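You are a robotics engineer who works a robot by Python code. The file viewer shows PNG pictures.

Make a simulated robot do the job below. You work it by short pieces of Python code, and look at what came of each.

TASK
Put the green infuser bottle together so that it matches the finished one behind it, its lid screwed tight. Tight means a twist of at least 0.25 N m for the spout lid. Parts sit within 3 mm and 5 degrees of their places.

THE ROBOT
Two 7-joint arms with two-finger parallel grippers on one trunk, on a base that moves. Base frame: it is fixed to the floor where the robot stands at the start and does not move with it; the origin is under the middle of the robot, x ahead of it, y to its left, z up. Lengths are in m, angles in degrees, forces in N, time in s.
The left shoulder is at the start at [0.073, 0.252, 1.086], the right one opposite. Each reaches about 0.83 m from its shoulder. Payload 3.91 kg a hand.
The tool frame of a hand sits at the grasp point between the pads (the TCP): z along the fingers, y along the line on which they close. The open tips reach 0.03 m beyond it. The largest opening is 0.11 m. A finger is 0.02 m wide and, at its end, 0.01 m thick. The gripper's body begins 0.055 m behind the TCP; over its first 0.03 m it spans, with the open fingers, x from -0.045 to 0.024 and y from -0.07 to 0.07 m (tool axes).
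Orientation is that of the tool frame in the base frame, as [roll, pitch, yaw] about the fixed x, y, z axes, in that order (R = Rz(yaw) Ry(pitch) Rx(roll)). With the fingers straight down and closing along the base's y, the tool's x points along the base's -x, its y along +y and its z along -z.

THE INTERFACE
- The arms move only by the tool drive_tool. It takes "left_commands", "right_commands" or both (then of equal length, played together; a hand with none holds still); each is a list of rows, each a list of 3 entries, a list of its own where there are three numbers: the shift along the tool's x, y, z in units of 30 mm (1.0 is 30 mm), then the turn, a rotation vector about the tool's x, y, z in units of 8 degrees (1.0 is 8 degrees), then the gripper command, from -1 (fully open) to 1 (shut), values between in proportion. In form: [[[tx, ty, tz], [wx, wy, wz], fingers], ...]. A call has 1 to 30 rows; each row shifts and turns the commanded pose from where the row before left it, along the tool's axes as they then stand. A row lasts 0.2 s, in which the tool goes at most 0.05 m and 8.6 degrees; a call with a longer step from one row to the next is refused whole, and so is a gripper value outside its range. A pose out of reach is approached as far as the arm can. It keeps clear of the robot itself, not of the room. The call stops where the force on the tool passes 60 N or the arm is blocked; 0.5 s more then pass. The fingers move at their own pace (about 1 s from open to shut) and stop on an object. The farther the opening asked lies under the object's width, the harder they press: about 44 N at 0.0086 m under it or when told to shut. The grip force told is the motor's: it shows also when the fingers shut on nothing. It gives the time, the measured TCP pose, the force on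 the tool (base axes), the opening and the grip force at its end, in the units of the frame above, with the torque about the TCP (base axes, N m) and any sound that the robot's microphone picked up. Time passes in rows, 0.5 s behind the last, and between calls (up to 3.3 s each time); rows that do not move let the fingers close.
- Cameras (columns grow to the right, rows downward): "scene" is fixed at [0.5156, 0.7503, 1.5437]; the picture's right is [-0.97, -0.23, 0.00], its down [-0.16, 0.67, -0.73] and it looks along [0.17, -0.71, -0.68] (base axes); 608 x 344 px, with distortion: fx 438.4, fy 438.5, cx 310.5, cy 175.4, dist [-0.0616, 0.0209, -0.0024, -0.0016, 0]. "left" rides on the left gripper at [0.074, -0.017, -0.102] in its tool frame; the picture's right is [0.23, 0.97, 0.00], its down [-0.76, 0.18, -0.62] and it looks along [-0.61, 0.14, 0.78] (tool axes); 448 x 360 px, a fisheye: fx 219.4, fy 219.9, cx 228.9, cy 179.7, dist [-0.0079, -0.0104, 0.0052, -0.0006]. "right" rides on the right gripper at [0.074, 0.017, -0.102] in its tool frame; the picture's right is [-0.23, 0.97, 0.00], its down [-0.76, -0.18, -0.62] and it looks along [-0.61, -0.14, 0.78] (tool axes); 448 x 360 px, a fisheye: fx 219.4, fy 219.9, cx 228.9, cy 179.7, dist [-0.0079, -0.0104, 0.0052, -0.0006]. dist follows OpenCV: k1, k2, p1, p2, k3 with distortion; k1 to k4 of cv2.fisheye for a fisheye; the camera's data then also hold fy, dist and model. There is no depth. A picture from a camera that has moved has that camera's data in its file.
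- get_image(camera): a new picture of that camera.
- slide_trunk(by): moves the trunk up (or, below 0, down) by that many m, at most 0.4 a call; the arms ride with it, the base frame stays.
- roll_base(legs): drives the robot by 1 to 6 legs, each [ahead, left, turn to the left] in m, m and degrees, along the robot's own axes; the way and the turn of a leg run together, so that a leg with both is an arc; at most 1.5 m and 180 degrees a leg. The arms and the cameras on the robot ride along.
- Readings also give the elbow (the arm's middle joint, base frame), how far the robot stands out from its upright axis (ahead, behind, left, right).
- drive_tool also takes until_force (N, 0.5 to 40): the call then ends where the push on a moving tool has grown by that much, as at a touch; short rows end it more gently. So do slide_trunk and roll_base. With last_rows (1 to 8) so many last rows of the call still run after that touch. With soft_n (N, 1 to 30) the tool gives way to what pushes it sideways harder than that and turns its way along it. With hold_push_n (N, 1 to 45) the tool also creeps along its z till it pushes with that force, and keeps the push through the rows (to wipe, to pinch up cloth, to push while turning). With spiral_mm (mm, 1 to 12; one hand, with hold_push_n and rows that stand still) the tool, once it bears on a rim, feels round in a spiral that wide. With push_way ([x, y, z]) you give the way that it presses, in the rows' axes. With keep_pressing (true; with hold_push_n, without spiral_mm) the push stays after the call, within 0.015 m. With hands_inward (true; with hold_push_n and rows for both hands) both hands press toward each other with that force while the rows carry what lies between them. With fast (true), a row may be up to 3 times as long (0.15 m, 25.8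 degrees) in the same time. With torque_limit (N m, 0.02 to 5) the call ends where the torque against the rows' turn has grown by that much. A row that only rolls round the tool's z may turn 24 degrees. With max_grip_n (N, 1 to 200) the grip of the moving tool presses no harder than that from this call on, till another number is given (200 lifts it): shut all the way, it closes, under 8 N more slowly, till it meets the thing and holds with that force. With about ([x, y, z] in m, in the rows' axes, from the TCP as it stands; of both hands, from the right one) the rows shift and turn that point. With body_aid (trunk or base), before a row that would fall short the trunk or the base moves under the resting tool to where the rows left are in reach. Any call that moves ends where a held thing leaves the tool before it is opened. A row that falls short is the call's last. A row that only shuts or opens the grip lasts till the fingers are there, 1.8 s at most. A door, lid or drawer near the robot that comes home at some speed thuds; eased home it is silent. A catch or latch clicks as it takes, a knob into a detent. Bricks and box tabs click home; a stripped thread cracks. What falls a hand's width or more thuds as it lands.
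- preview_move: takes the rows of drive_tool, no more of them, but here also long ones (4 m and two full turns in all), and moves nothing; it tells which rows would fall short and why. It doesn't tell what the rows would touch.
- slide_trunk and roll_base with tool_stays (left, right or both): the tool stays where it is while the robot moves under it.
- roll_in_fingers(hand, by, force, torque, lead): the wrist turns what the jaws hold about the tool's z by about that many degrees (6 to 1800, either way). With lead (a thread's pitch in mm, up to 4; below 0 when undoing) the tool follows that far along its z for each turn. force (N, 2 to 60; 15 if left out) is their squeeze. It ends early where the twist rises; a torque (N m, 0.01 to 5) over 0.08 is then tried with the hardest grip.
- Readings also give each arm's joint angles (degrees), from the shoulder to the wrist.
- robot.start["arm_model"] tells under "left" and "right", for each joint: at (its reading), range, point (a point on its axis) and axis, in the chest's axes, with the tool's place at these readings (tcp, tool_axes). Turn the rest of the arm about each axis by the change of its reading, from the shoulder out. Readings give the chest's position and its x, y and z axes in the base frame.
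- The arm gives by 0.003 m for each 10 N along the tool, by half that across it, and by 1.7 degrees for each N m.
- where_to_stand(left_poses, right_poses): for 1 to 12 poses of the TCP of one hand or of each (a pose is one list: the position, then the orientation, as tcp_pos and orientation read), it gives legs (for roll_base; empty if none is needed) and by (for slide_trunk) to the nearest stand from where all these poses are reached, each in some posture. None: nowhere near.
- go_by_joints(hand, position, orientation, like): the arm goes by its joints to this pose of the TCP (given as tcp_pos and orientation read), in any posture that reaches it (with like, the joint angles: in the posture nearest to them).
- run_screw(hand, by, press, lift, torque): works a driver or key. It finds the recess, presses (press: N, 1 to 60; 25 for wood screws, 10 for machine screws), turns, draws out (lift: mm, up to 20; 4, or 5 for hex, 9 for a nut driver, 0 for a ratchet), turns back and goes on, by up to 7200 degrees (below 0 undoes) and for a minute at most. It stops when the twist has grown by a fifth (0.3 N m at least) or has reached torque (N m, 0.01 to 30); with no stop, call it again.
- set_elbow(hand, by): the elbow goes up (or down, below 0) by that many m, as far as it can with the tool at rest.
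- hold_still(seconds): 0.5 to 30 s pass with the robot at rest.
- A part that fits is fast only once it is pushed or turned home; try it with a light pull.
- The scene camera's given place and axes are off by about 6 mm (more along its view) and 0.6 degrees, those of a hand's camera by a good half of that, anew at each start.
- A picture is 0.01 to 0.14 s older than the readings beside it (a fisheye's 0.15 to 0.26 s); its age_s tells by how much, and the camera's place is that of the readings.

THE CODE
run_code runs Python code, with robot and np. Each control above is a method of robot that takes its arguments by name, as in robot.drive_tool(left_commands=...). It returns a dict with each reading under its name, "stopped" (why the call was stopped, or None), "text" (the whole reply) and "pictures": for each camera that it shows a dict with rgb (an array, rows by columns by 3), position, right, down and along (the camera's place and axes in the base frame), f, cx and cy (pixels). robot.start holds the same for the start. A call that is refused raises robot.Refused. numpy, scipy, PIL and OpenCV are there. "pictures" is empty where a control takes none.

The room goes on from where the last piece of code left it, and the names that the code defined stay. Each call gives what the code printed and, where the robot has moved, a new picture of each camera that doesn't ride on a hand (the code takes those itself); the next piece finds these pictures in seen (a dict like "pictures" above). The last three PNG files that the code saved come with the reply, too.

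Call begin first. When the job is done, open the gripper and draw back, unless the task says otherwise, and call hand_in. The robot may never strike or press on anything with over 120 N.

Request:
begin()

```text
The code runs in /workdir/runs/start0.
time_s: 0.0
left_tcp_pos: [0.4179, 0.3185, 1.2376]
left_orientation: [-180.0, 0.1, -180.0]
left_contact_force: [0.1, 0.6, -0.4]
left_torque: [-0.01, -0.01, -0.01]
left_width: 0.1099
left_grasp_force: 0.1
left_joint angles: [16.1, 138.0, 42.9, 91.4, 138.3, -103.8, 32.6]
left_elbow: [0.1581, 0.4592, 1.3318]
right_tcp_pos: [0.427, -0.0644, 1.1823]
right_orientation: [179.9, 0.1, -180.0]
right_contact_force: [-0.8, -0.2, 0.5]
right_torque: [-0.05, 0.01, 0.01]
right_width: 0.1098
right_grasp_force: 0.2
right_joint angles: [145.4, 18.5, -70.3, 90.7, -63.8, 115.2, -97.7]
right_elbow: [0.3632, -0.333, 1.2328]
trunk travel left (down, up): [-0.35, 0.164]
robot x, y, heading: [-0.0011, 0.0014, 0.1]
stands out: [0.475, 0.306, 0.541, 0.403]
chest position: [0.0555, -0.0008, 1.0966]
chest axes: [[0.8595, 0.0, -0.5112], [0.0, 1.0, 0.0], [0.5112, 0.0, 0.8595]]
at 0 s; pictures: scene
```

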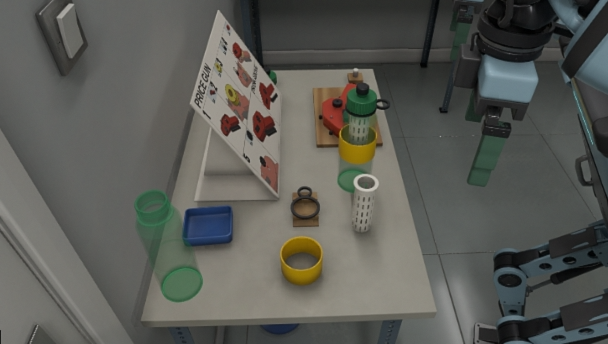

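```python
import numpy as np, cv2
from PIL import Image
print(robot.start.keys())
print(robot.start['arm_model'])
def save(p,name,scale=2,crop=None):
    im=p['rgb']
    if crop is not None:
        x0,y0,x1,y1=crop; im=im[y0:y1,x0:x1]
    Image.fromarray(im).resize((im.shape[1]*scale,im.shape[0]*scale),Image.LANCZOS).save(name)
s=robot.get_image(camera='scene')
print(s['text'])
S0=s['pictures']['scene']
print({k:v for k,v in S0.items() if k!='rgb'})
save(S0,'s.png',4,(120,50,420,330))
l=robot.get_image(camera='left')['pictures']['left'];save(l,'l.png')
r=robot.get_image(camera='right')['pictures']['right'];save(r,'r.png')
print({k:v for k,v in l.items() if k!='rgb'})
```

```text
dict_keys(['stopped', 'text', 'time_s', 'left_tcp_pos', 'left_orientation', 'left_contact_force', 'left_torque', 'left_width', 'left_grasp_force', 'left_joint angles', 'left_elbow', 'right_tcp_pos', 'right_orientation', 'right_contact_force', 'right_torque', 'right_width', 'right_grasp_force', 'right_joint angles', 'right_elbow', 'trunk travel left (down, up)', 'robot x, y, heading', 'stands out', 'chest position', 'chest axes', 'pictures', 'arm_model'])
{'left': {'at': [16.13, 138.01, 42.94, 91.41, 138.31, -103.76, 32.61], 'range': [[-66.0, 170.0], [-23.0, 147.0], [-147.0, 147.0], [2.0, 144.0], [-164.0, 164.0], [-115.0, 115.0], [-172.0, 172.0]], 'point': [[0.02, 0.182, 0.0], [0.02, 0.252, 0.0], [-0.0006, 0.3188, 0.0713], [-0.0314, 0.4594, 0.2569], [0.02, 0.4278, 0.34], [0.1414, 0.3186, 0.4703], [0.1696, 0.3186, 0.423]], 'axis': [[0.0, -1.0, 0.0], [0.9606, 0.0, 0.2779], [0.2066, -0.6689, -0.714], [0.7904, 0.5442, -0.2812], [-0.5815, 0.5226, -0.6235], [-0.4623, -0.8429, -0.2753], [-0.5118, 0.0001, 0.8591]], 'slides': [False, False, False, False, False, False, False], 'tcp': [0.2387, 0.3186, 0.3071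], 'tool_axes': [[-0.8591, -0.001, -0.5118], [-0.0008, 1.0, -0.0006], [0.5118, -0.0001, -0.8591]]}, 'right': {'at': [145.38, 18.45, -70.35, 90.65, -63.76, 115.16, -97.68], 'range': [[-66.0, 170.0], [-23.0, 147.0], [-147.0, 147.0], [2.0, 144.0], [-164.0, 164.0], [-115.0, 115.0], [-172.0, 172.0]], 'point': [[0.02, -0.182, 0.0], [0.02, -0.252, 0.0], [0.0738, -0.2836, 0.0779], [0.1961, -0.3305, 0.2729], [0.2011, -0.2516, 0.3385], [0.1773, -0.0642, 0.4278], [0.2055, -0.0642, 0.3805]], 'axis': [[0.0, -1.0, 0.0], [0.823, 0.0, -0.5681], [0.5389, -0.3165, 0.7807], [-0.8355, -0.3191, 0.4474], [-0.1136, 0.8969, 0.4275], [-0.8516, 0.1337, -0.5069], [0.5115, 0.0003, -0.8593]], 'slides': [False, False, False, False, False, False, False], 'tcp': [0.2745, -0.0641, 0.2645], 'tool_axes': [[-0.8593, 0.0001, -0.5115], [0.0, 1.0, 0.0003], [0.5115, 0.0003, -0.8593]]}}
taken
{'position': array([0.5156, 0.7503, 1.5437]), 'right': array([-0.9737, -0.2276,  0.    ]), 'down': array([-0.1557,  0.666 , -0.7295]), 'along': array([ 0.1661, -0.7104, -0.684 ]), 'f': 438.4, 'cx': 310.5, 'cy': 175.4, 'fy': 438.5, 'dist': array([-0.0616,  0.0209, -0.0024, -0.0016,  0.    ]), 'model': 'radial', 'age_s': 0.11}
{'position': array([0.344 , 0.3019, 1.3388]), 'right': array([-2.289e-01,  9.734e-01, -3.000e-04]), 'down': array([0.7596, 0.1788, 0.6254]), 'along': array([ 0.6088,  0.1429, -0.7803]), 'f': 219.4, 'cx': 228.9, 'cy': 179.7, 'fy': 219.9, 'dist': array([-0.0079, -0.0104,  0.0052, -0.0006]), 'model': 'fisheye', 'age_s': 0.183}
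at 0 s; pictures: s.png, l.png, r.png
```

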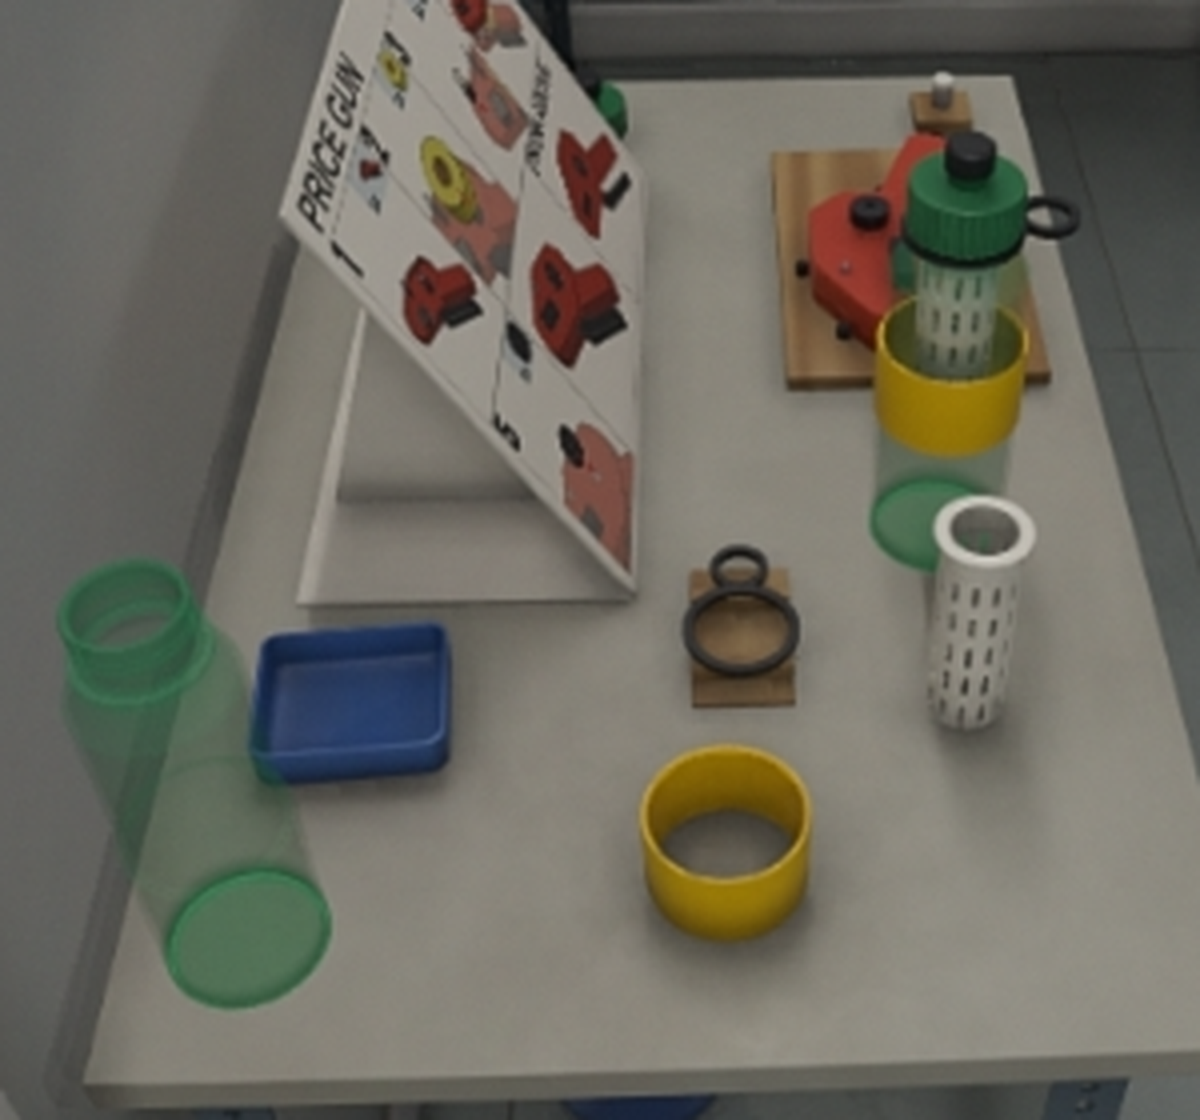

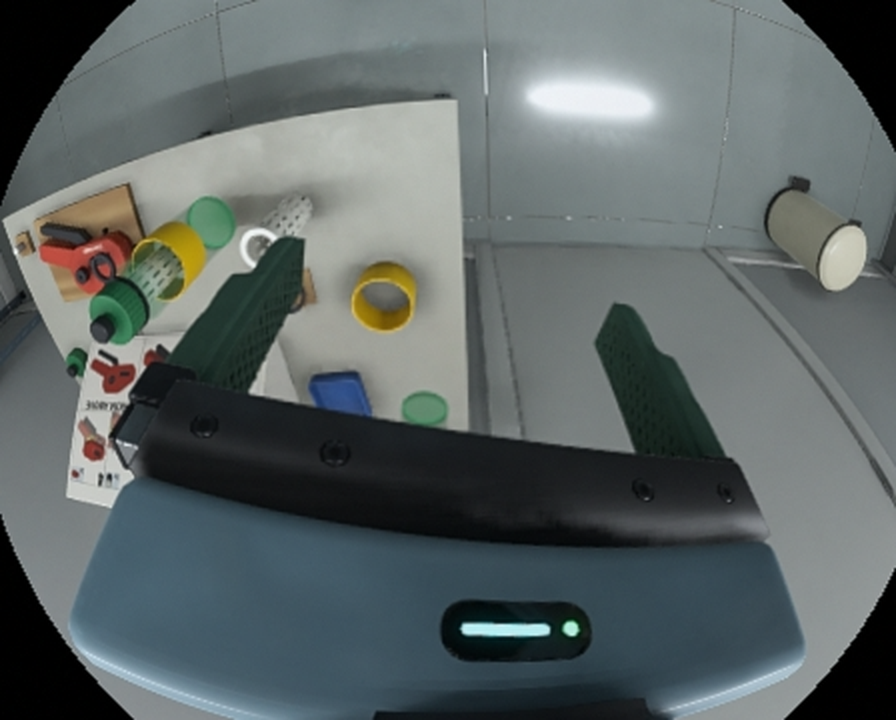

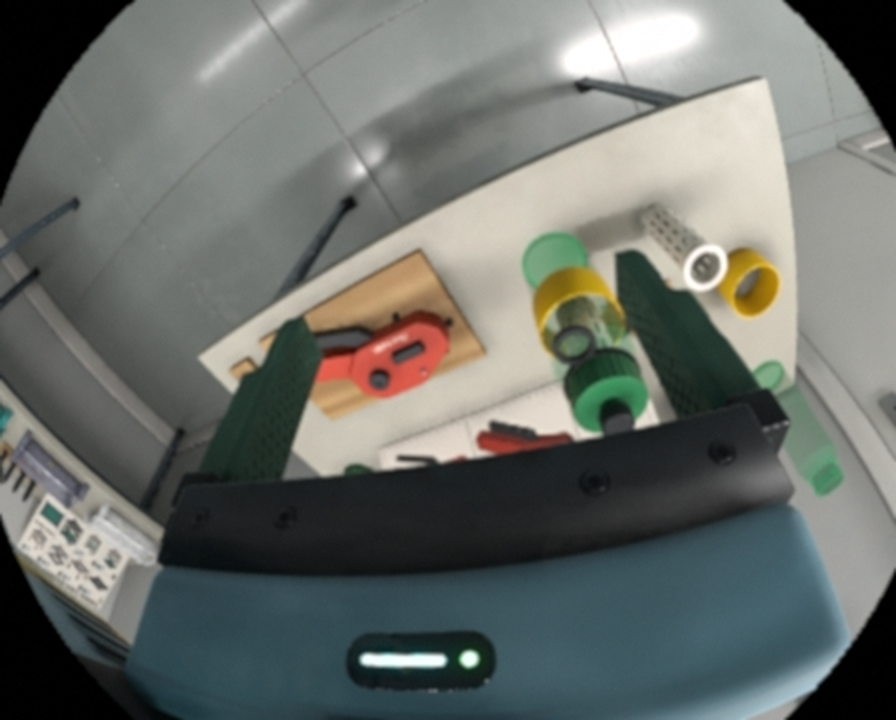

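```python
import time
from scipy.spatial.transform import Rotation as Rot
np.set_printoptions(precision=4,suppress=True,linewidth=150)
def KK(p): return np.array([[p['f'],0,p['cx']],[0,p.get('fy',p['f']),p['cy']],[0,0,1.]])
def CR(p):
    M=np.array([p['right'],p['down'],p['along']],float).T
    u,_,vt=np.linalg.svd(M); return u@vt
def ray(p,uv):
    pts=np.array(uv,float).reshape(-1,1,2)
    if p['model']=='fisheye':
        x=(pts[:,0,0]-p['cx'])/p['f']; y=(pts[:,0,1]-p['cy'])/p['fy']
        td=np.hypot(x,y); k=p['dist']; t=td.copy()
        for i in range(20):
            t=td/(1+k[0]*t**2+k[1]*t**4+k[2]*t**6+k[3]*t**8)
        d=np.stack([np.sin(t)*x/np.maximum(td,1e-9),np.sin(t)*y/np.maximum(td,1e-9),np.cos(t)],1)
    else:
        n=cv2.undistortPoints(pts,KK(p),np.array(p['dist'],float))[:,0]
        d=np.c_[n,np.ones(len(n))]; d/=np.linalg.norm(d,axis=1)[:,None]
    d=d@CR(p).T
    return d[0] if np.ndim(uv)==1 else d
def proj(p,X):
    X1=np.atleast_2d(np.array(X,float)); c=(X1-p['position'])@CR(p)
    if p['model']=='fisheye':
        r=np.hypot(c[:,0],c[:,1]); t=np.arctan2(r,c[:,2]); k=p['dist']
        td=t*(1+k[0]*t**2+k[1]*t**4+k[2]*t**6+k[3]*t**8)
        uv=np.c_[p['cx']+p['f']*td*c[:,0]/np.maximum(r,1e-9),p['cy']+p['fy']*td*c[:,1]/np.maximum(r,1e-9)]
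    else:
        uv=cv2.projectPoints(c,np.zeros(3),np.zeros(3),KK(p),np.array(p['dist'],float))[0][:,0]
    return uv[0] if np.ndim(X)==1 else uv
def onz(p,uv,z):
    d=ray(p,uv); o=np.array(p['position'])
    if d.ndim==1: return o+d*(z-o[2])/d[2]
    return o+d*((z-o[2])/d[:,2])[:,None]
def tri(obs):
    A=np.zeros((3,3));b=np.zeros(3)
    for p,uv in obs:
        d=ray(p,uv);M=np.eye(3)-np.outer(d,d);A+=M;b+=M@p['position']
    X=np.linalg.solve(A,b)
    return X,[np.round(proj(p,X)-uv,1) for p,uv in obs]
def sc(x,y): return (120+(x+.5)/4-.5,50+(y+.5)/4-.5)
def h(x,y): return ((x+.5)/2-.5,(y+.5)/2-.5)
print('basket top',tri([(S0,sc(984,529)),(l,h(260,247)),(r,h(705,267))]))
print('sleeve top',tri([(S0,sc(726,815)),(l,h(383,303)),(r,h(755,287))]))
print('body bottom',tri([(S0,sc(248,938)),(l,h(425,408)),(r,h(768,375))]))
print('body top',tri([(S0,sc(127,607)),(r,h(828,483))]))
print('ref bottom',tri([(S0,sc(938,522)),(l,h(211,222)),(r,h(555,262))]))
print('ref top',tri([(S0,sc(971,146)),(l,h(100,331)),(r,h(620,420))]))
print('table corner',tri([(S0,(436,312)),(l,h(457,100)),(r,h(766,78))]))
print('table corner2',tri([(S0,sc(1012,75)),(l,h(3,218)),(r,h(198,356))]))
print('lid',tri([(S0,sc(603,105)),(l,h(77,362)),(r,h(358,472))]))
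```

```text
basket top (array([0.5497, 0.1402, 0.9576]), [array([-0. ,  1.8]), array([-2.2,  1.2]), array([ 0.7, -0.9])])
sleeve top (array([0.6445, 0.2704, 0.8712]), [array([0.7, 2.2]), array([-1.8,  0.7]), array([0.6, 0.1])])
body bottom (array([0.8515, 0.3637, 0.834 ]), [array([1.5, 1.9]), array([-0.4,  0.8]), array([-0.2,  0.5])])
body top (array([0.8574, 0.3581, 1.056 ]), [array([0.5, 0.8]), array([-0.1,  0.5])])
ref bottom (array([0.5845, 0.0144, 0.8373]), [array([-0.4,  1.5]), array([-1.9,  0.4]), array([ 0.8, -0.6])])
ref top (array([0.5848, 0.0152, 1.0868]), [array([-0.2,  2.9]), array([-2.3,  0.3]), array([0.7, 1.3])])
table corner (array([0.3867, 0.3075, 0.8253]), [array([-0.8,  0.7]), array([-1.2,  0.2]), array([ 0.6, -0.9])])
table corner2 (array([ 0.6046, -0.4966,  0.8403]), [array([0.1, 2.3]), array([-1.4,  0.6]), array([0.2, 0.6])])
lid (array([ 0.8939, -0.3445,  0.856 ]), [array([0.3, 3.9]), array([-1.3, -1. ]), array([0.4, 3.3])])
at 0 s; pictures: none, as the robot has not moved
```

```python
ST={'last':robot.start}
GR={'left':-1.0,'right':-1.0}
def upd(res):
    if 'left_tcp_pos' in res: ST['last']=res
    return res
def pose(hand):
    r=ST['last']; return np.array(r[hand+'_tcp_pos'],float),Rot.from_euler('xyz',r[hand+'_orientation'],degrees=True).as_matrix()
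def eul(R): return Rot.from_matrix(R).as_euler('xyz',degrees=True)
def Rz(a): return Rot.from_euler('z',a,degrees=True).as_matrix()
def Ry(a): return Rot.from_euler('y',a,degrees=True).as_matrix()
def Rx(a): return Rot.from_euler('x',a,degrees=True).as_matrix()
RD=np.diag([-1.,1,-1])
def Rt(yaw=0,tilt=0,roll=0):
    # fingers down, tilted forward (toward heading yaw) by tilt; roll about tool z
    return Rz(yaw)@Ry(-tilt)@RD@Rz(roll)
def rows_to(p0,R0,p1,R1,g,step=0.03,astep=6,nmin=1):
    rv=Rot.from_matrix(R0.T@R1).as_rotvec()
    n=int(max(nmin,np.ceil(np.linalg.norm(p1-p0)/step),np.ceil(np.degrees(np.linalg.norm(rv))/astep)))
    rows=[];R=R0.copy();dR=Rot.from_rotvec(rv/n).as_matrix()
    for i in range(n):
        rows.append([(R.T@(p1-p0)/n/0.03).tolist(),(np.degrees(rv/n)/8).tolist(),float(g)])
        R=R@dR
    return rows
def brief(res,hands=('left','right')):
    print('t',res.get('time_s'),'stopped:',res.get('stopped'))
    for hd in hands:
        print(' ',hd,res[hd+'_tcp_pos'],res[hd+'_orientation'],'F',res[hd+'_contact_force'],'T',res[hd+'_torque'],'w',res[hd+'_width'],'gf',res[hd+'_grasp_force'],'\n    q',res[hd+'_joint angles'],'elb',res[hd+'_elbow'])
    known=('left_','right_','time_s','trunk travel','robot x','stands out','chest')
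    for ln in res['text'].split('\n'):
        if not ln.startswith(known) and ln.strip(): print('  >>',ln)
def move(hand,p=None,R=None,g=None,step=0.03,astep=6,quiet=False,**kw):
    p0,R0=pose(hand)
    p1=p0 if p is None else np.array(p,float); R1=R0 if R is None else R
    if g is not None: GR[hand]=g
    rows=rows_to(p0,R0,p1,R1,GR[hand],step,astep)
    for i in range(0,len(rows),30):
        res=upd(robot.drive_tool(**{hand+'_commands':rows[i:i+30]},**kw))
        if res['stopped']: break
    if not quiet or res['stopped']: brief(res,(hand,))
    return res
def prev(hand,wps):
    p0,R0=pose(hand);rows=[]
    for p1,R1 in wps:
        p1=np.array(p1,float)
        rows+=rows_to(p0,R0,p1,R1,GR[hand],0.08,20);p0,R0=p1,R1
    res=robot.preview_move(**{hand+'_commands':rows});print(len(rows),'rows:',res['text']);return res
PIC={}
def snap(cam,name,scale=2,crop=None):
    p=robot.get_image(camera=cam)['pictures'][cam]
    if cam!='scene': p['tcp']=pose(cam)
    PIC[name]=p; save(p,name+'.png',scale,crop); return p
PIC['S0']=S0;PIC['l0']=l;PIC['r0']=r
save(S0,'s.png',3)
print('sign near-bottom',onz(S0,sc(635,592),0.833),'foot back',onz(S0,sc(298,605),0.833))
print('table back corner',onz(S0,(141,320),0.833),'ring',onz(S0,sc(742,630),0.86))
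print('sign top far',tri([(S0,(220,11)),(l,h(67,497))]))
for z in [1.0,1.05,1.1]: print(onz(S0,(191,103),z))
```

```text
sign near-bottom [0.7419 0.0998 0.833 ] foot back [0.9228 0.1529 0.833 ]
table back corner [0.895 0.446 0.833] ring [0.6703 0.1385 0.86  ]
sign top far (array([ 0.9769, -0.2356,  1.0994]), [array([-0. ,  1.5]), array([-0.7,  0.6])])
[0.9581 0.0181 1.    ]
[0.9174 0.0855 1.05  ]
[0.8767 0.1528 1.1   ]
at 0 s; pictures: s.png
```

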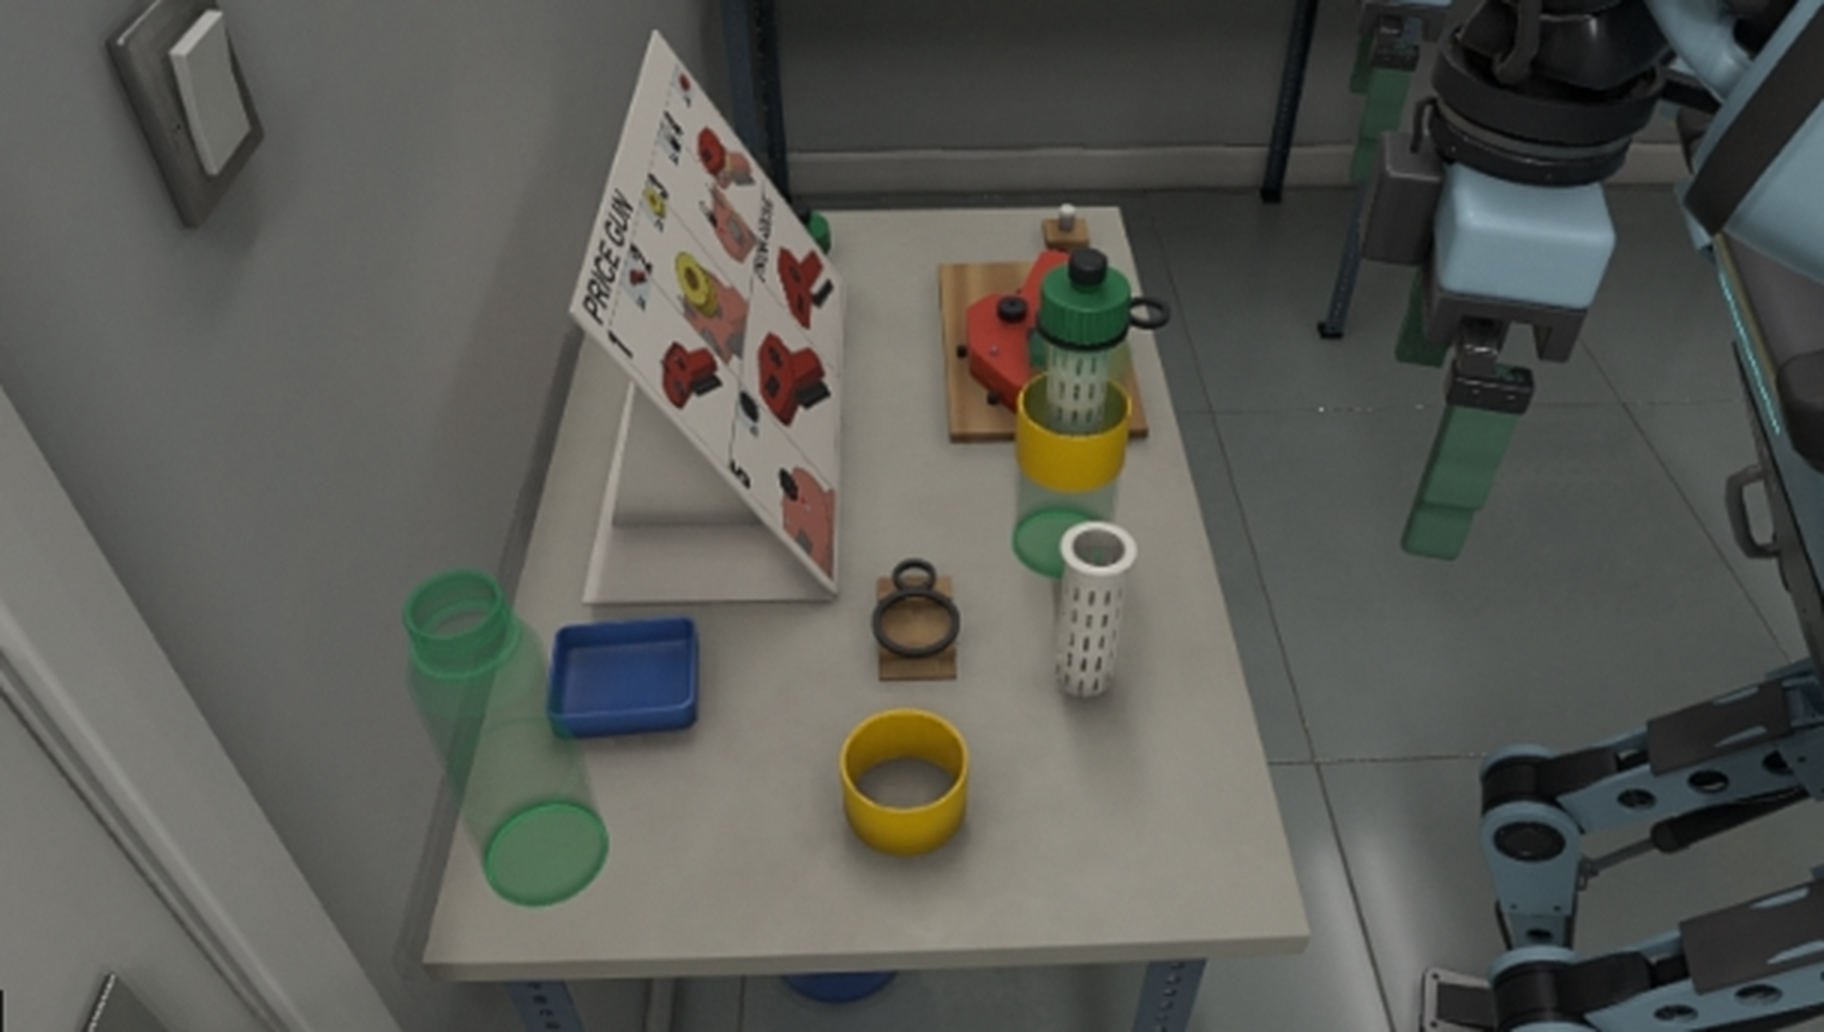

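```python
prev('right',[([0.47,-0.05,1.14],Rt(15,35))])
prev('left',[([0.62,0.25,1.10],Rt(0,0))])
```

```text
2 rows: every row is in reach
4 rows: left hand would fall short: row 4 (row 4: joint 2 at its end (1 is at the shoulder); short by 0.036 m and 0.0 degrees; another posture of the arm reaches the last pose; with body_aid the robot looks for a place from which the rows are in reach)
at 0 s; pictures: scene
```

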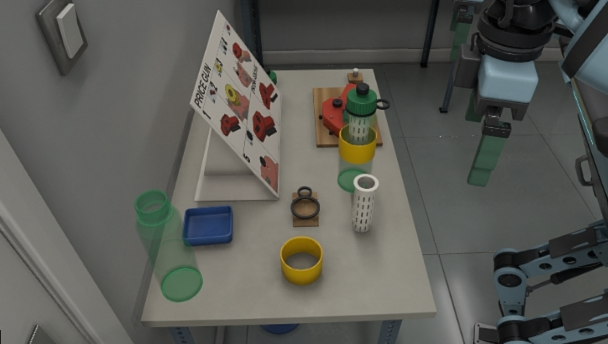

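```python
from scipy.optimize import least_squares
AM=robot.start['arm_model']
def chest():
    r=ST['last']; return np.array(r['chest position']),np.array(r['chest axes']).T
def fk(hand,q,ch=None,pts=False):
    m=AM[hand];R=np.eye(3);t=np.zeros(3);P=[]
    for i in range(7):
        a=np.array(m['axis'][i]);a=a/np.linalg.norm(a);c=np.array(m['point'][i])
        P.append(R@c+t)
        Ri=Rot.from_rotvec(a*np.radians(q[i]-m['at'][i])).as_matrix()
        t=t+R@(c-Ri@c);R=R@Ri
    cp,cR=ch if ch is not None else chest()
    p=cp+cR@(R@np.array(m['tcp'])+t); Rr=cR@R@np.array(m['tool_axes']).T
    if pts: return p,Rr,[cp+cR@x for x in P]
    return p,Rr
for hd in ['left','right']:
    p,R=fk(hd,ST['last'][hd+'_joint angles']);print(p,eul(R),pose(hd)[0])
def ik(hand,p,R,q0,ch=None,wmid=0.0):
    rg=np.array(AM[hand]['range']);mid=rg.mean(1);hw=(rg[:,1]-rg[:,0])/2
    def f(q):
        pp,RR=fk(hand,q,ch)
        return np.r_[(pp-p)*100,Rot.from_matrix(RR@R.T).as_rotvec()*30,0.3*((q-mid)/hw)**3]
    s=least_squares(f,np.clip(q0,rg[:,0]+1,rg[:,1]-1),bounds=(rg[:,0],rg[:,1]),x_scale=50,max_nfev=60)
    e=f(s.x);return s.x,np.linalg.norm(e[:6]),np.min(hw-np.abs(s.x-mid))
def iks(hand,p,R,n=14,ch=None):
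    rg=np.array(AM[hand]['range']);out=[];rs=np.random.RandomState(0)
    for i in range(n):
        q0=np.array(ST['last'][hand+'_joint angles']) if i==0 else rs.uniform(rg[:,0],rg[:,1])*0.8
        q,e,mg=ik(hand,np.array(p),R,q0,ch)
        if e<0.3 and not any(np.abs(q-o[0]).max()<10 for o in out): out.append((q,mg,fk(hand,q,ch,True)[2][3]))
    for q,mg,el in sorted(out,key=lambda o:-o[1]): print(np.round(q),'margin',round(mg),'elbow',el)
    return out
t0=time.time();iks('left',[0.62,0.25,1.10],Rt(0,0));print(time.time()-t0)
move('right',[0.47,-0.05,1.14],Rt(15,35))
snap('right','r1',3)
```

```text
[0.4177 0.3181 1.2382] [ 179.9837   -0.0385 -179.9127] [0.4179 0.3185 1.2376]
[ 0.4266 -0.0653  1.1839] [ 179.989     0.103  -179.9894] [ 0.427  -0.0644  1.1823]
[ 145.   29.  -97.   60.  -74.  104. -148.] margin 11 elbow [0.3547 0.384  1.2068]
[ 144.   29.  -95.   60.  105. -105.   33.] margin 10 elbow [0.3558 0.3843 1.2037]
[159. -23. 130.  60.  49.  91. 155.] margin 0 elbow [0.3318 0.1424 1.2672]
1.0965831279754639
t 1.9 stopped: None
  right [0.4697, -0.0497, 1.1409] [-179.9, 34.9, -164.8] F [-0.1, 0.9, -0.1] T [-0.01, -0.01, 0.0] w 0.1098 gf 0.0 
    q [146.2, 27.0, -78.3, 113.6, -93.1, 91.7, -107.0] elb [0.3488, -0.3782, 1.2214]
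  >> right joints allow a turn about the tool's z of: [280.0, -60.0]
at 2 s; pictures: scene, r1.png
```

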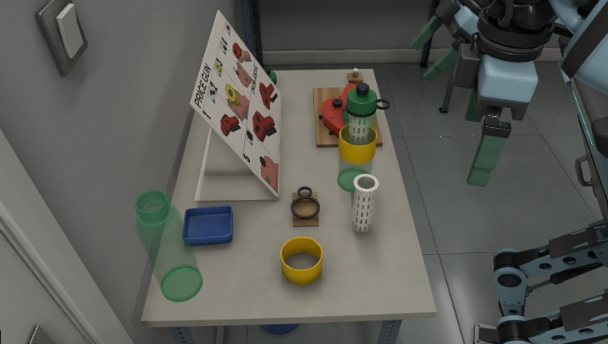

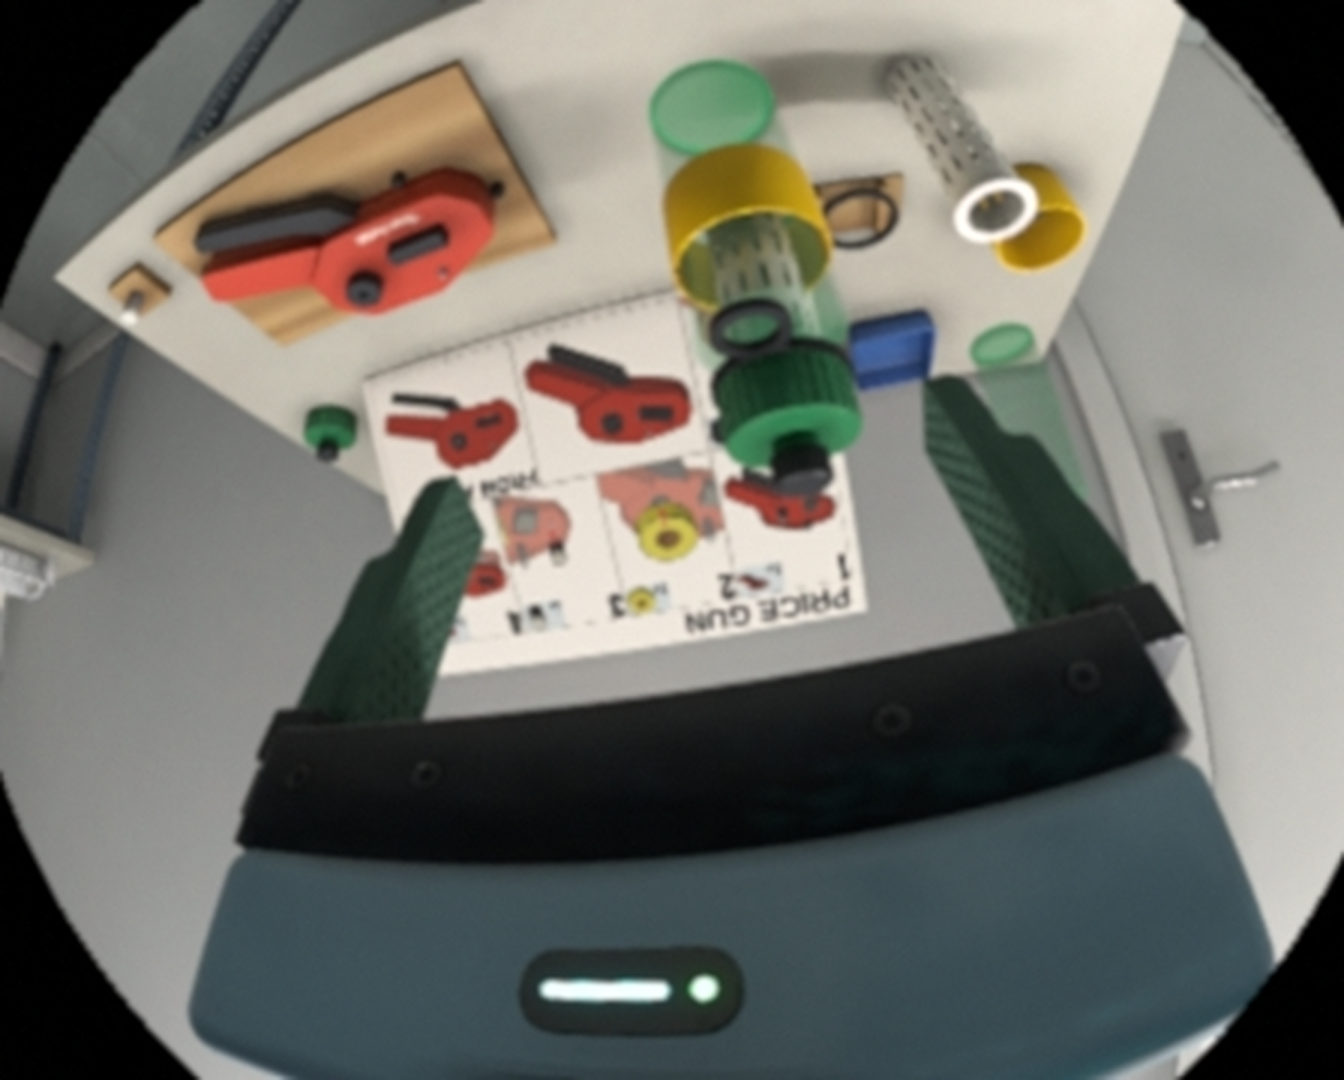

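```python
prev('right',[([0.47,-0.10,1.03],Rt(40,60))])
iks('left',[0.48,0.13,1.03],Rt(-50,60))
```

```text
2 rows: every row is in reach
[-20. 122.  54. 135.  60. -23.  51.] margin 9 elbow [0.2349 0.5224 1.1948]
[ 97.  59. -54. 135.  68. -54.  26.] margin 9 elbow [0.2581 0.5229 1.0223]
[ 88.  55. -44. 135.  67. -60.  23.] margin 9 elbow [0.2625 0.5103 0.9905]
[ 80.  48. -33. 135.  66. -68.  19.] margin 9 elbow [0.2682 0.4874 0.9504]
[ 117.   63.  -77.  135. -112.   43. -148.] margin 9 elbow [0.2502 0.535  1.08  ]
at 2 s; pictures: scene
```

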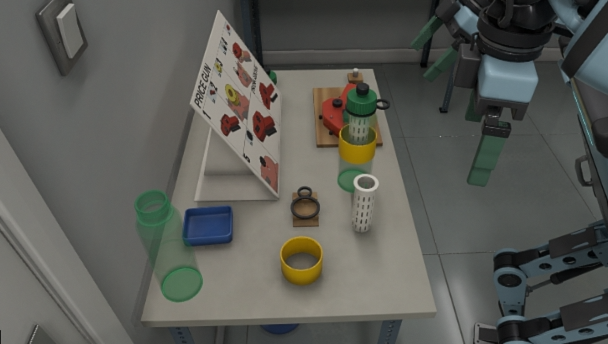

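```python
move('right',[0.47,-0.10,1.03],Rt(40,60))
p=snap('right','r2',3)
def view(name,crop,scale=5,rot=0,out=None):
    p=PIC[name];x0,y0,x1,y1=crop;im=p['rgb'][y0:y1,x0:x1]
    im=np.array(Image.fromarray(im).resize((im.shape[1]*scale,im.shape[0]*scale),Image.BICUBIC))
    Image.fromarray(im).save(out or name+'_c.png')
def ortho(p,c,ex,ey,w,hh,res=0.00025):
    # resample picture onto a plane through c with axes ex (right) and ey (up)
    xs=np.arange(-w/2,w/2,res);ys=np.arange(hh/2,-hh/2,-res)
    X,Y=np.meshgrid(xs,ys);P=np.array(c)+X[...,None]*np.array(ex)+Y[...,None]*np.array(ey)
    uv=proj(p,P.reshape(-1,3)).reshape(X.shape+(2,)).astype(np.float32)
    return cv2.remap(p['rgb'],uv[...,0],uv[...,1],cv2.INTER_CUBIC)
def side(p,c,w=0.16,hh=0.30,res=0.0003,name='side.png'):
    c=np.array(c,float);d=c-p['position'];d[2]=0;d/=np.linalg.norm(d);ex=np.array([d[1],-d[0],0])
    im=ortho(p,c,ex,[0,0,1],w,hh,res).copy()
    for z in np.arange(np.ceil((c[2]-hh/2)*100),(c[2]+hh/2)*100):
        y=int(round((c[2]+hh/2-z/100)/res));cv2.line(im,(0,y),(14,y),(255,0,0),1);cv2.putText(im,'%.2f'%(z/100),(16,y+4),0,0.4,(255,0,0),1)
    for x in np.arange(-np.floor(w*50),w*50):
        u=int(round((w/2+x/100)/res));cv2.line(im,(u,0),(u,24 if x==0 else 10),(255,0,0),1)
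    if name: Image.fromarray(im).save(name)
    return im
side(p,[0.5845,0.0145,0.96]);
```

```text
t 3.6 stopped: None
  right [0.4691, -0.1011, 1.0296] [179.6, 60.2, -140.4] F [-0.4, -0.8, -0.3] T [-0.01, 0.05, -0.03] w 0.1098 gf 0.1 
    q [121.9, 55.5, -82.2, 140.1, -131.0, 55.5, -121.1] elb [0.2852, -0.51, 1.0933]
  >> right joints allow a turn about the tool's z of: [360.0, -90.0]
at 4 s; pictures: scene, r2.png, side.png
```

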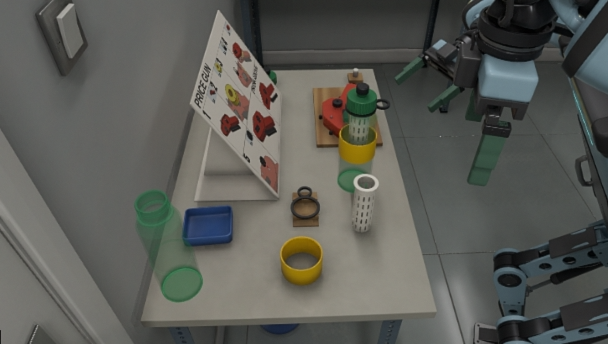

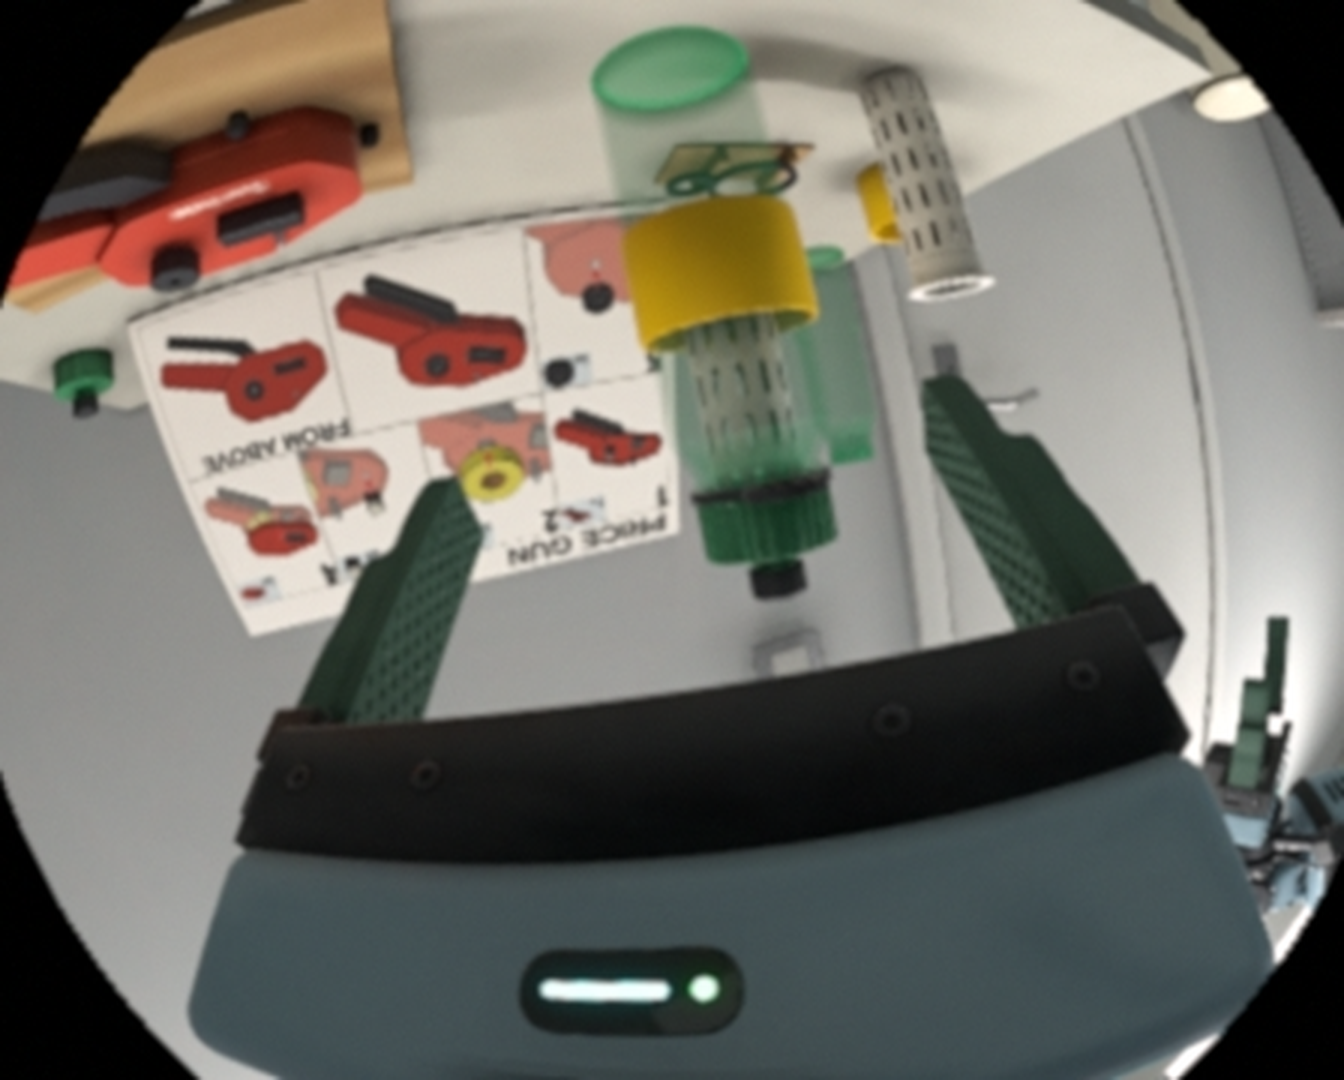

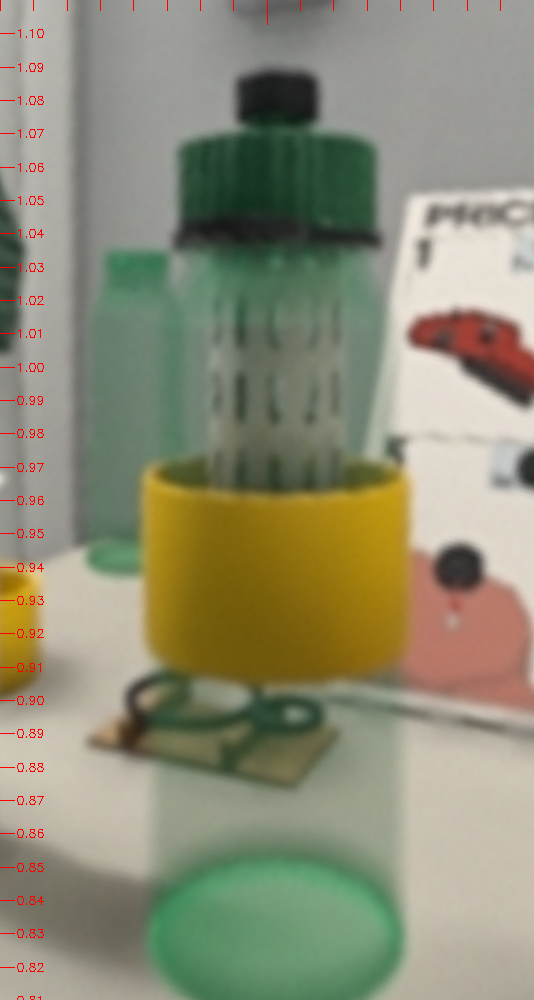

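```python
move('right',[0.43,-0.15,1.14],Rt(15,30))
res=upd(robot.slide_trunk(by=0.10));print(res['text'])
```

```text
t 5.4 stopped: None
  right [0.433, -0.1485, 1.1423] [-179.6, 30.0, -164.7] F [0.0, 0.4, 0.8] T [0.03, -0.01, 0.02] w 0.1098 gf 0.2 
    q [147.2, 44.2, -75.4, 123.8, -83.2, 94.6, -113.1] elb [0.3016, -0.4646, 1.2095]
  >> right joints allow a turn about the tool's z of: [280.0, -60.0]
time_s: 7.2
left_tcp_pos: [0.4204, 0.318, 1.3362]
left_orientation: [-179.9, 0.0, 179.9]
left_contact_force: [-0.4, -0.4, 0.8]
left_torque: [0.02, 0.01, 0.02]
left_width: 0.1099
left_grasp_force: 0.1
left_joint angles: [4.1, 141.8, 39.3, 87.2, 139.4, -101.0, 28.4]
left_elbow: [0.147, 0.4436, 1.4448]
right_tcp_pos: [0.4319, -0.1475, 1.2383]
right_orientation: [-179.8, 29.7, -164.6]
right_contact_force: [0.2, 0.0, -0.6]
right_torque: [0.02, 0.03, -0.01]
right_width: 0.1098
right_grasp_force: 0.1
right_joint angles: [121.0, 38.9, -59.5, 120.4, -92.0, 106.0, -116.0]
right_elbow: [0.3162, -0.4434, 1.2561]
trunk travel left (down, up): [-0.45, 0.064]
robot x, y, heading: [-0.001, 0.0014, 0.1]
stands out: [0.471, 0.28, 0.524, 0.516]
chest position: [0.0294, -0.0005, 1.1985]
chest axes: [[0.9349, 0.0, -0.3549], [0.0, 1.0, -0.0001], [0.3549, 0.0001, 0.9349]]
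at 7 s; pictures: scene
```

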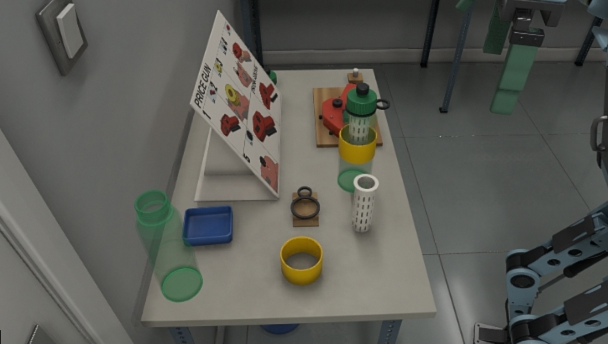

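```python
for P,R in [([0.55,0.28,1.15],Rt(0,0)),([0.6,0.25,1.0],Rt(0,0)),([0.72,0.34,1.12],Rt(10,50))]:
    print(P);iks('left',P,R)
prev('left',[([0.55,0.28,1.15],Rt(0,0)),([0.6,0.25,1.0],Rt(0,0))])
```

```text
[0.55, 0.28, 1.15]
[ 133.   42.  -99.   82.  -75.   98. -140.] margin 17 elbow [0.2984 0.4509 1.2877]
[132.  42. -98.  82. 105. -99.  40.] margin 16 elbow [0.2991 0.4511 1.2853]
[-36. 141.  63.  82. 115. -89.  36.] margin 6 elbow [0.2865 0.4404 1.3298]
[ -36.  141.   63.   82.  -64.   89. -144.] margin 6 elbow [0.2861 0.4399 1.3311]
[157. -23. 142.  81.  42.  74. 148.] margin 0 elbow [0.2826 0.1387 1.4009]
[0.6, 0.25, 1.0]
[ 115.   34.  -98.   72.  -85.   86. -142.] margin 29 elbow [0.3394 0.4143 1.2087]
[113.  34. -94.  72.  93. -88.  38.] margin 27 elbow [0.3394 0.415  1.2004]
[-58. 147.  71.  73. 103. -80.  37.] margin 0 elbow [0.3394 0.409  1.2364]
[ -58.  147.   71.   73.  -77.   80. -143.] margin 0 elbow [0.3394 0.409  1.2364]
[137. -23. 142.  72.  50.  63. 152.] margin 0 elbow [0.339  0.1384 1.3107]
[0.72, 0.34, 1.12]
[103.  42. -68.  78.  46. -68.  46.] margin 47 elbow [0.3121 0.455  1.1677]
[ 119.   44.  -94.   78. -123.   58. -125.] margin 41 elbow [0.3057 0.4615 1.2262]
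[ 90.  35. -44.  78.  34. -77.  35.] margin 38 elbow [0.3207 0.4275 1.1116]
[ 85.  30. -33.  78.  27. -80.  29.] margin 35 elbow [0.3257 0.4054 1.087 ]
[ 81.  23. -20.  78.  18. -84.  21.] margin 31 elbow [0.3321 0.3717 1.0627]
[-45. 140.  59.  78.  67. -47.  62.] margin 7 elbow [0.3016 0.4475 1.2861]
[ 90. -20.  43.  78. 146.  77. 153.] margin 3 elbow [0.3545 0.1576 1.0967]
[141. -22. 133.  78.  99.  31. 120.] margin 1 elbow [0.3328 0.149  1.3331]
6 rows: every row is in reach
at 7 s; pictures: scene
```

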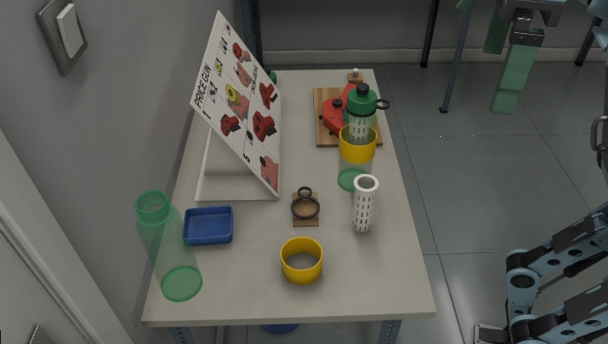

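```python
res=upd(robot.go_by_joints(hand='left',position=[0.48,0.33,1.22],orientation=eul(Rt(0,10)).tolist(),like=[125,50,-85,95,90,-95,35]));brief(res,('left',))
snap('left','l1',2)
move('left',[0.58,0.27,1.08],Rt(0,5))
snap('left','l2',3);
```

```text
t 12.6 stopped: None
  left [0.4808, 0.3307, 1.2196] [-179.9, 9.9, 179.9] F [0.1, -0.5, 0.0] T [-0.01, 0.0, 0.02] w 0.1099 gf 0.1 
    q [129.1, 56.4, -77.3, 99.3, 98.5, -108.7, 44.8] elb [0.2407, 0.5158, 1.2685]
t 14.5 stopped: None
  left [0.5821, 0.2687, 1.0809] [-179.9, 5.0, -179.9] F [-0.1, -0.1, -0.4] T [-0.04, 0.01, -0.02] w 0.1099 gf 0.0 
    q [115.5, 40.7, -84.5, 81.6, 89.1, -95.3, 40.8] elb [0.3187, 0.4481, 1.2213]
  >> left joints allow a turn about the tool's z of: [210.0, -130.0]
at 14 s; pictures: scene, l1.png, l2.png
```

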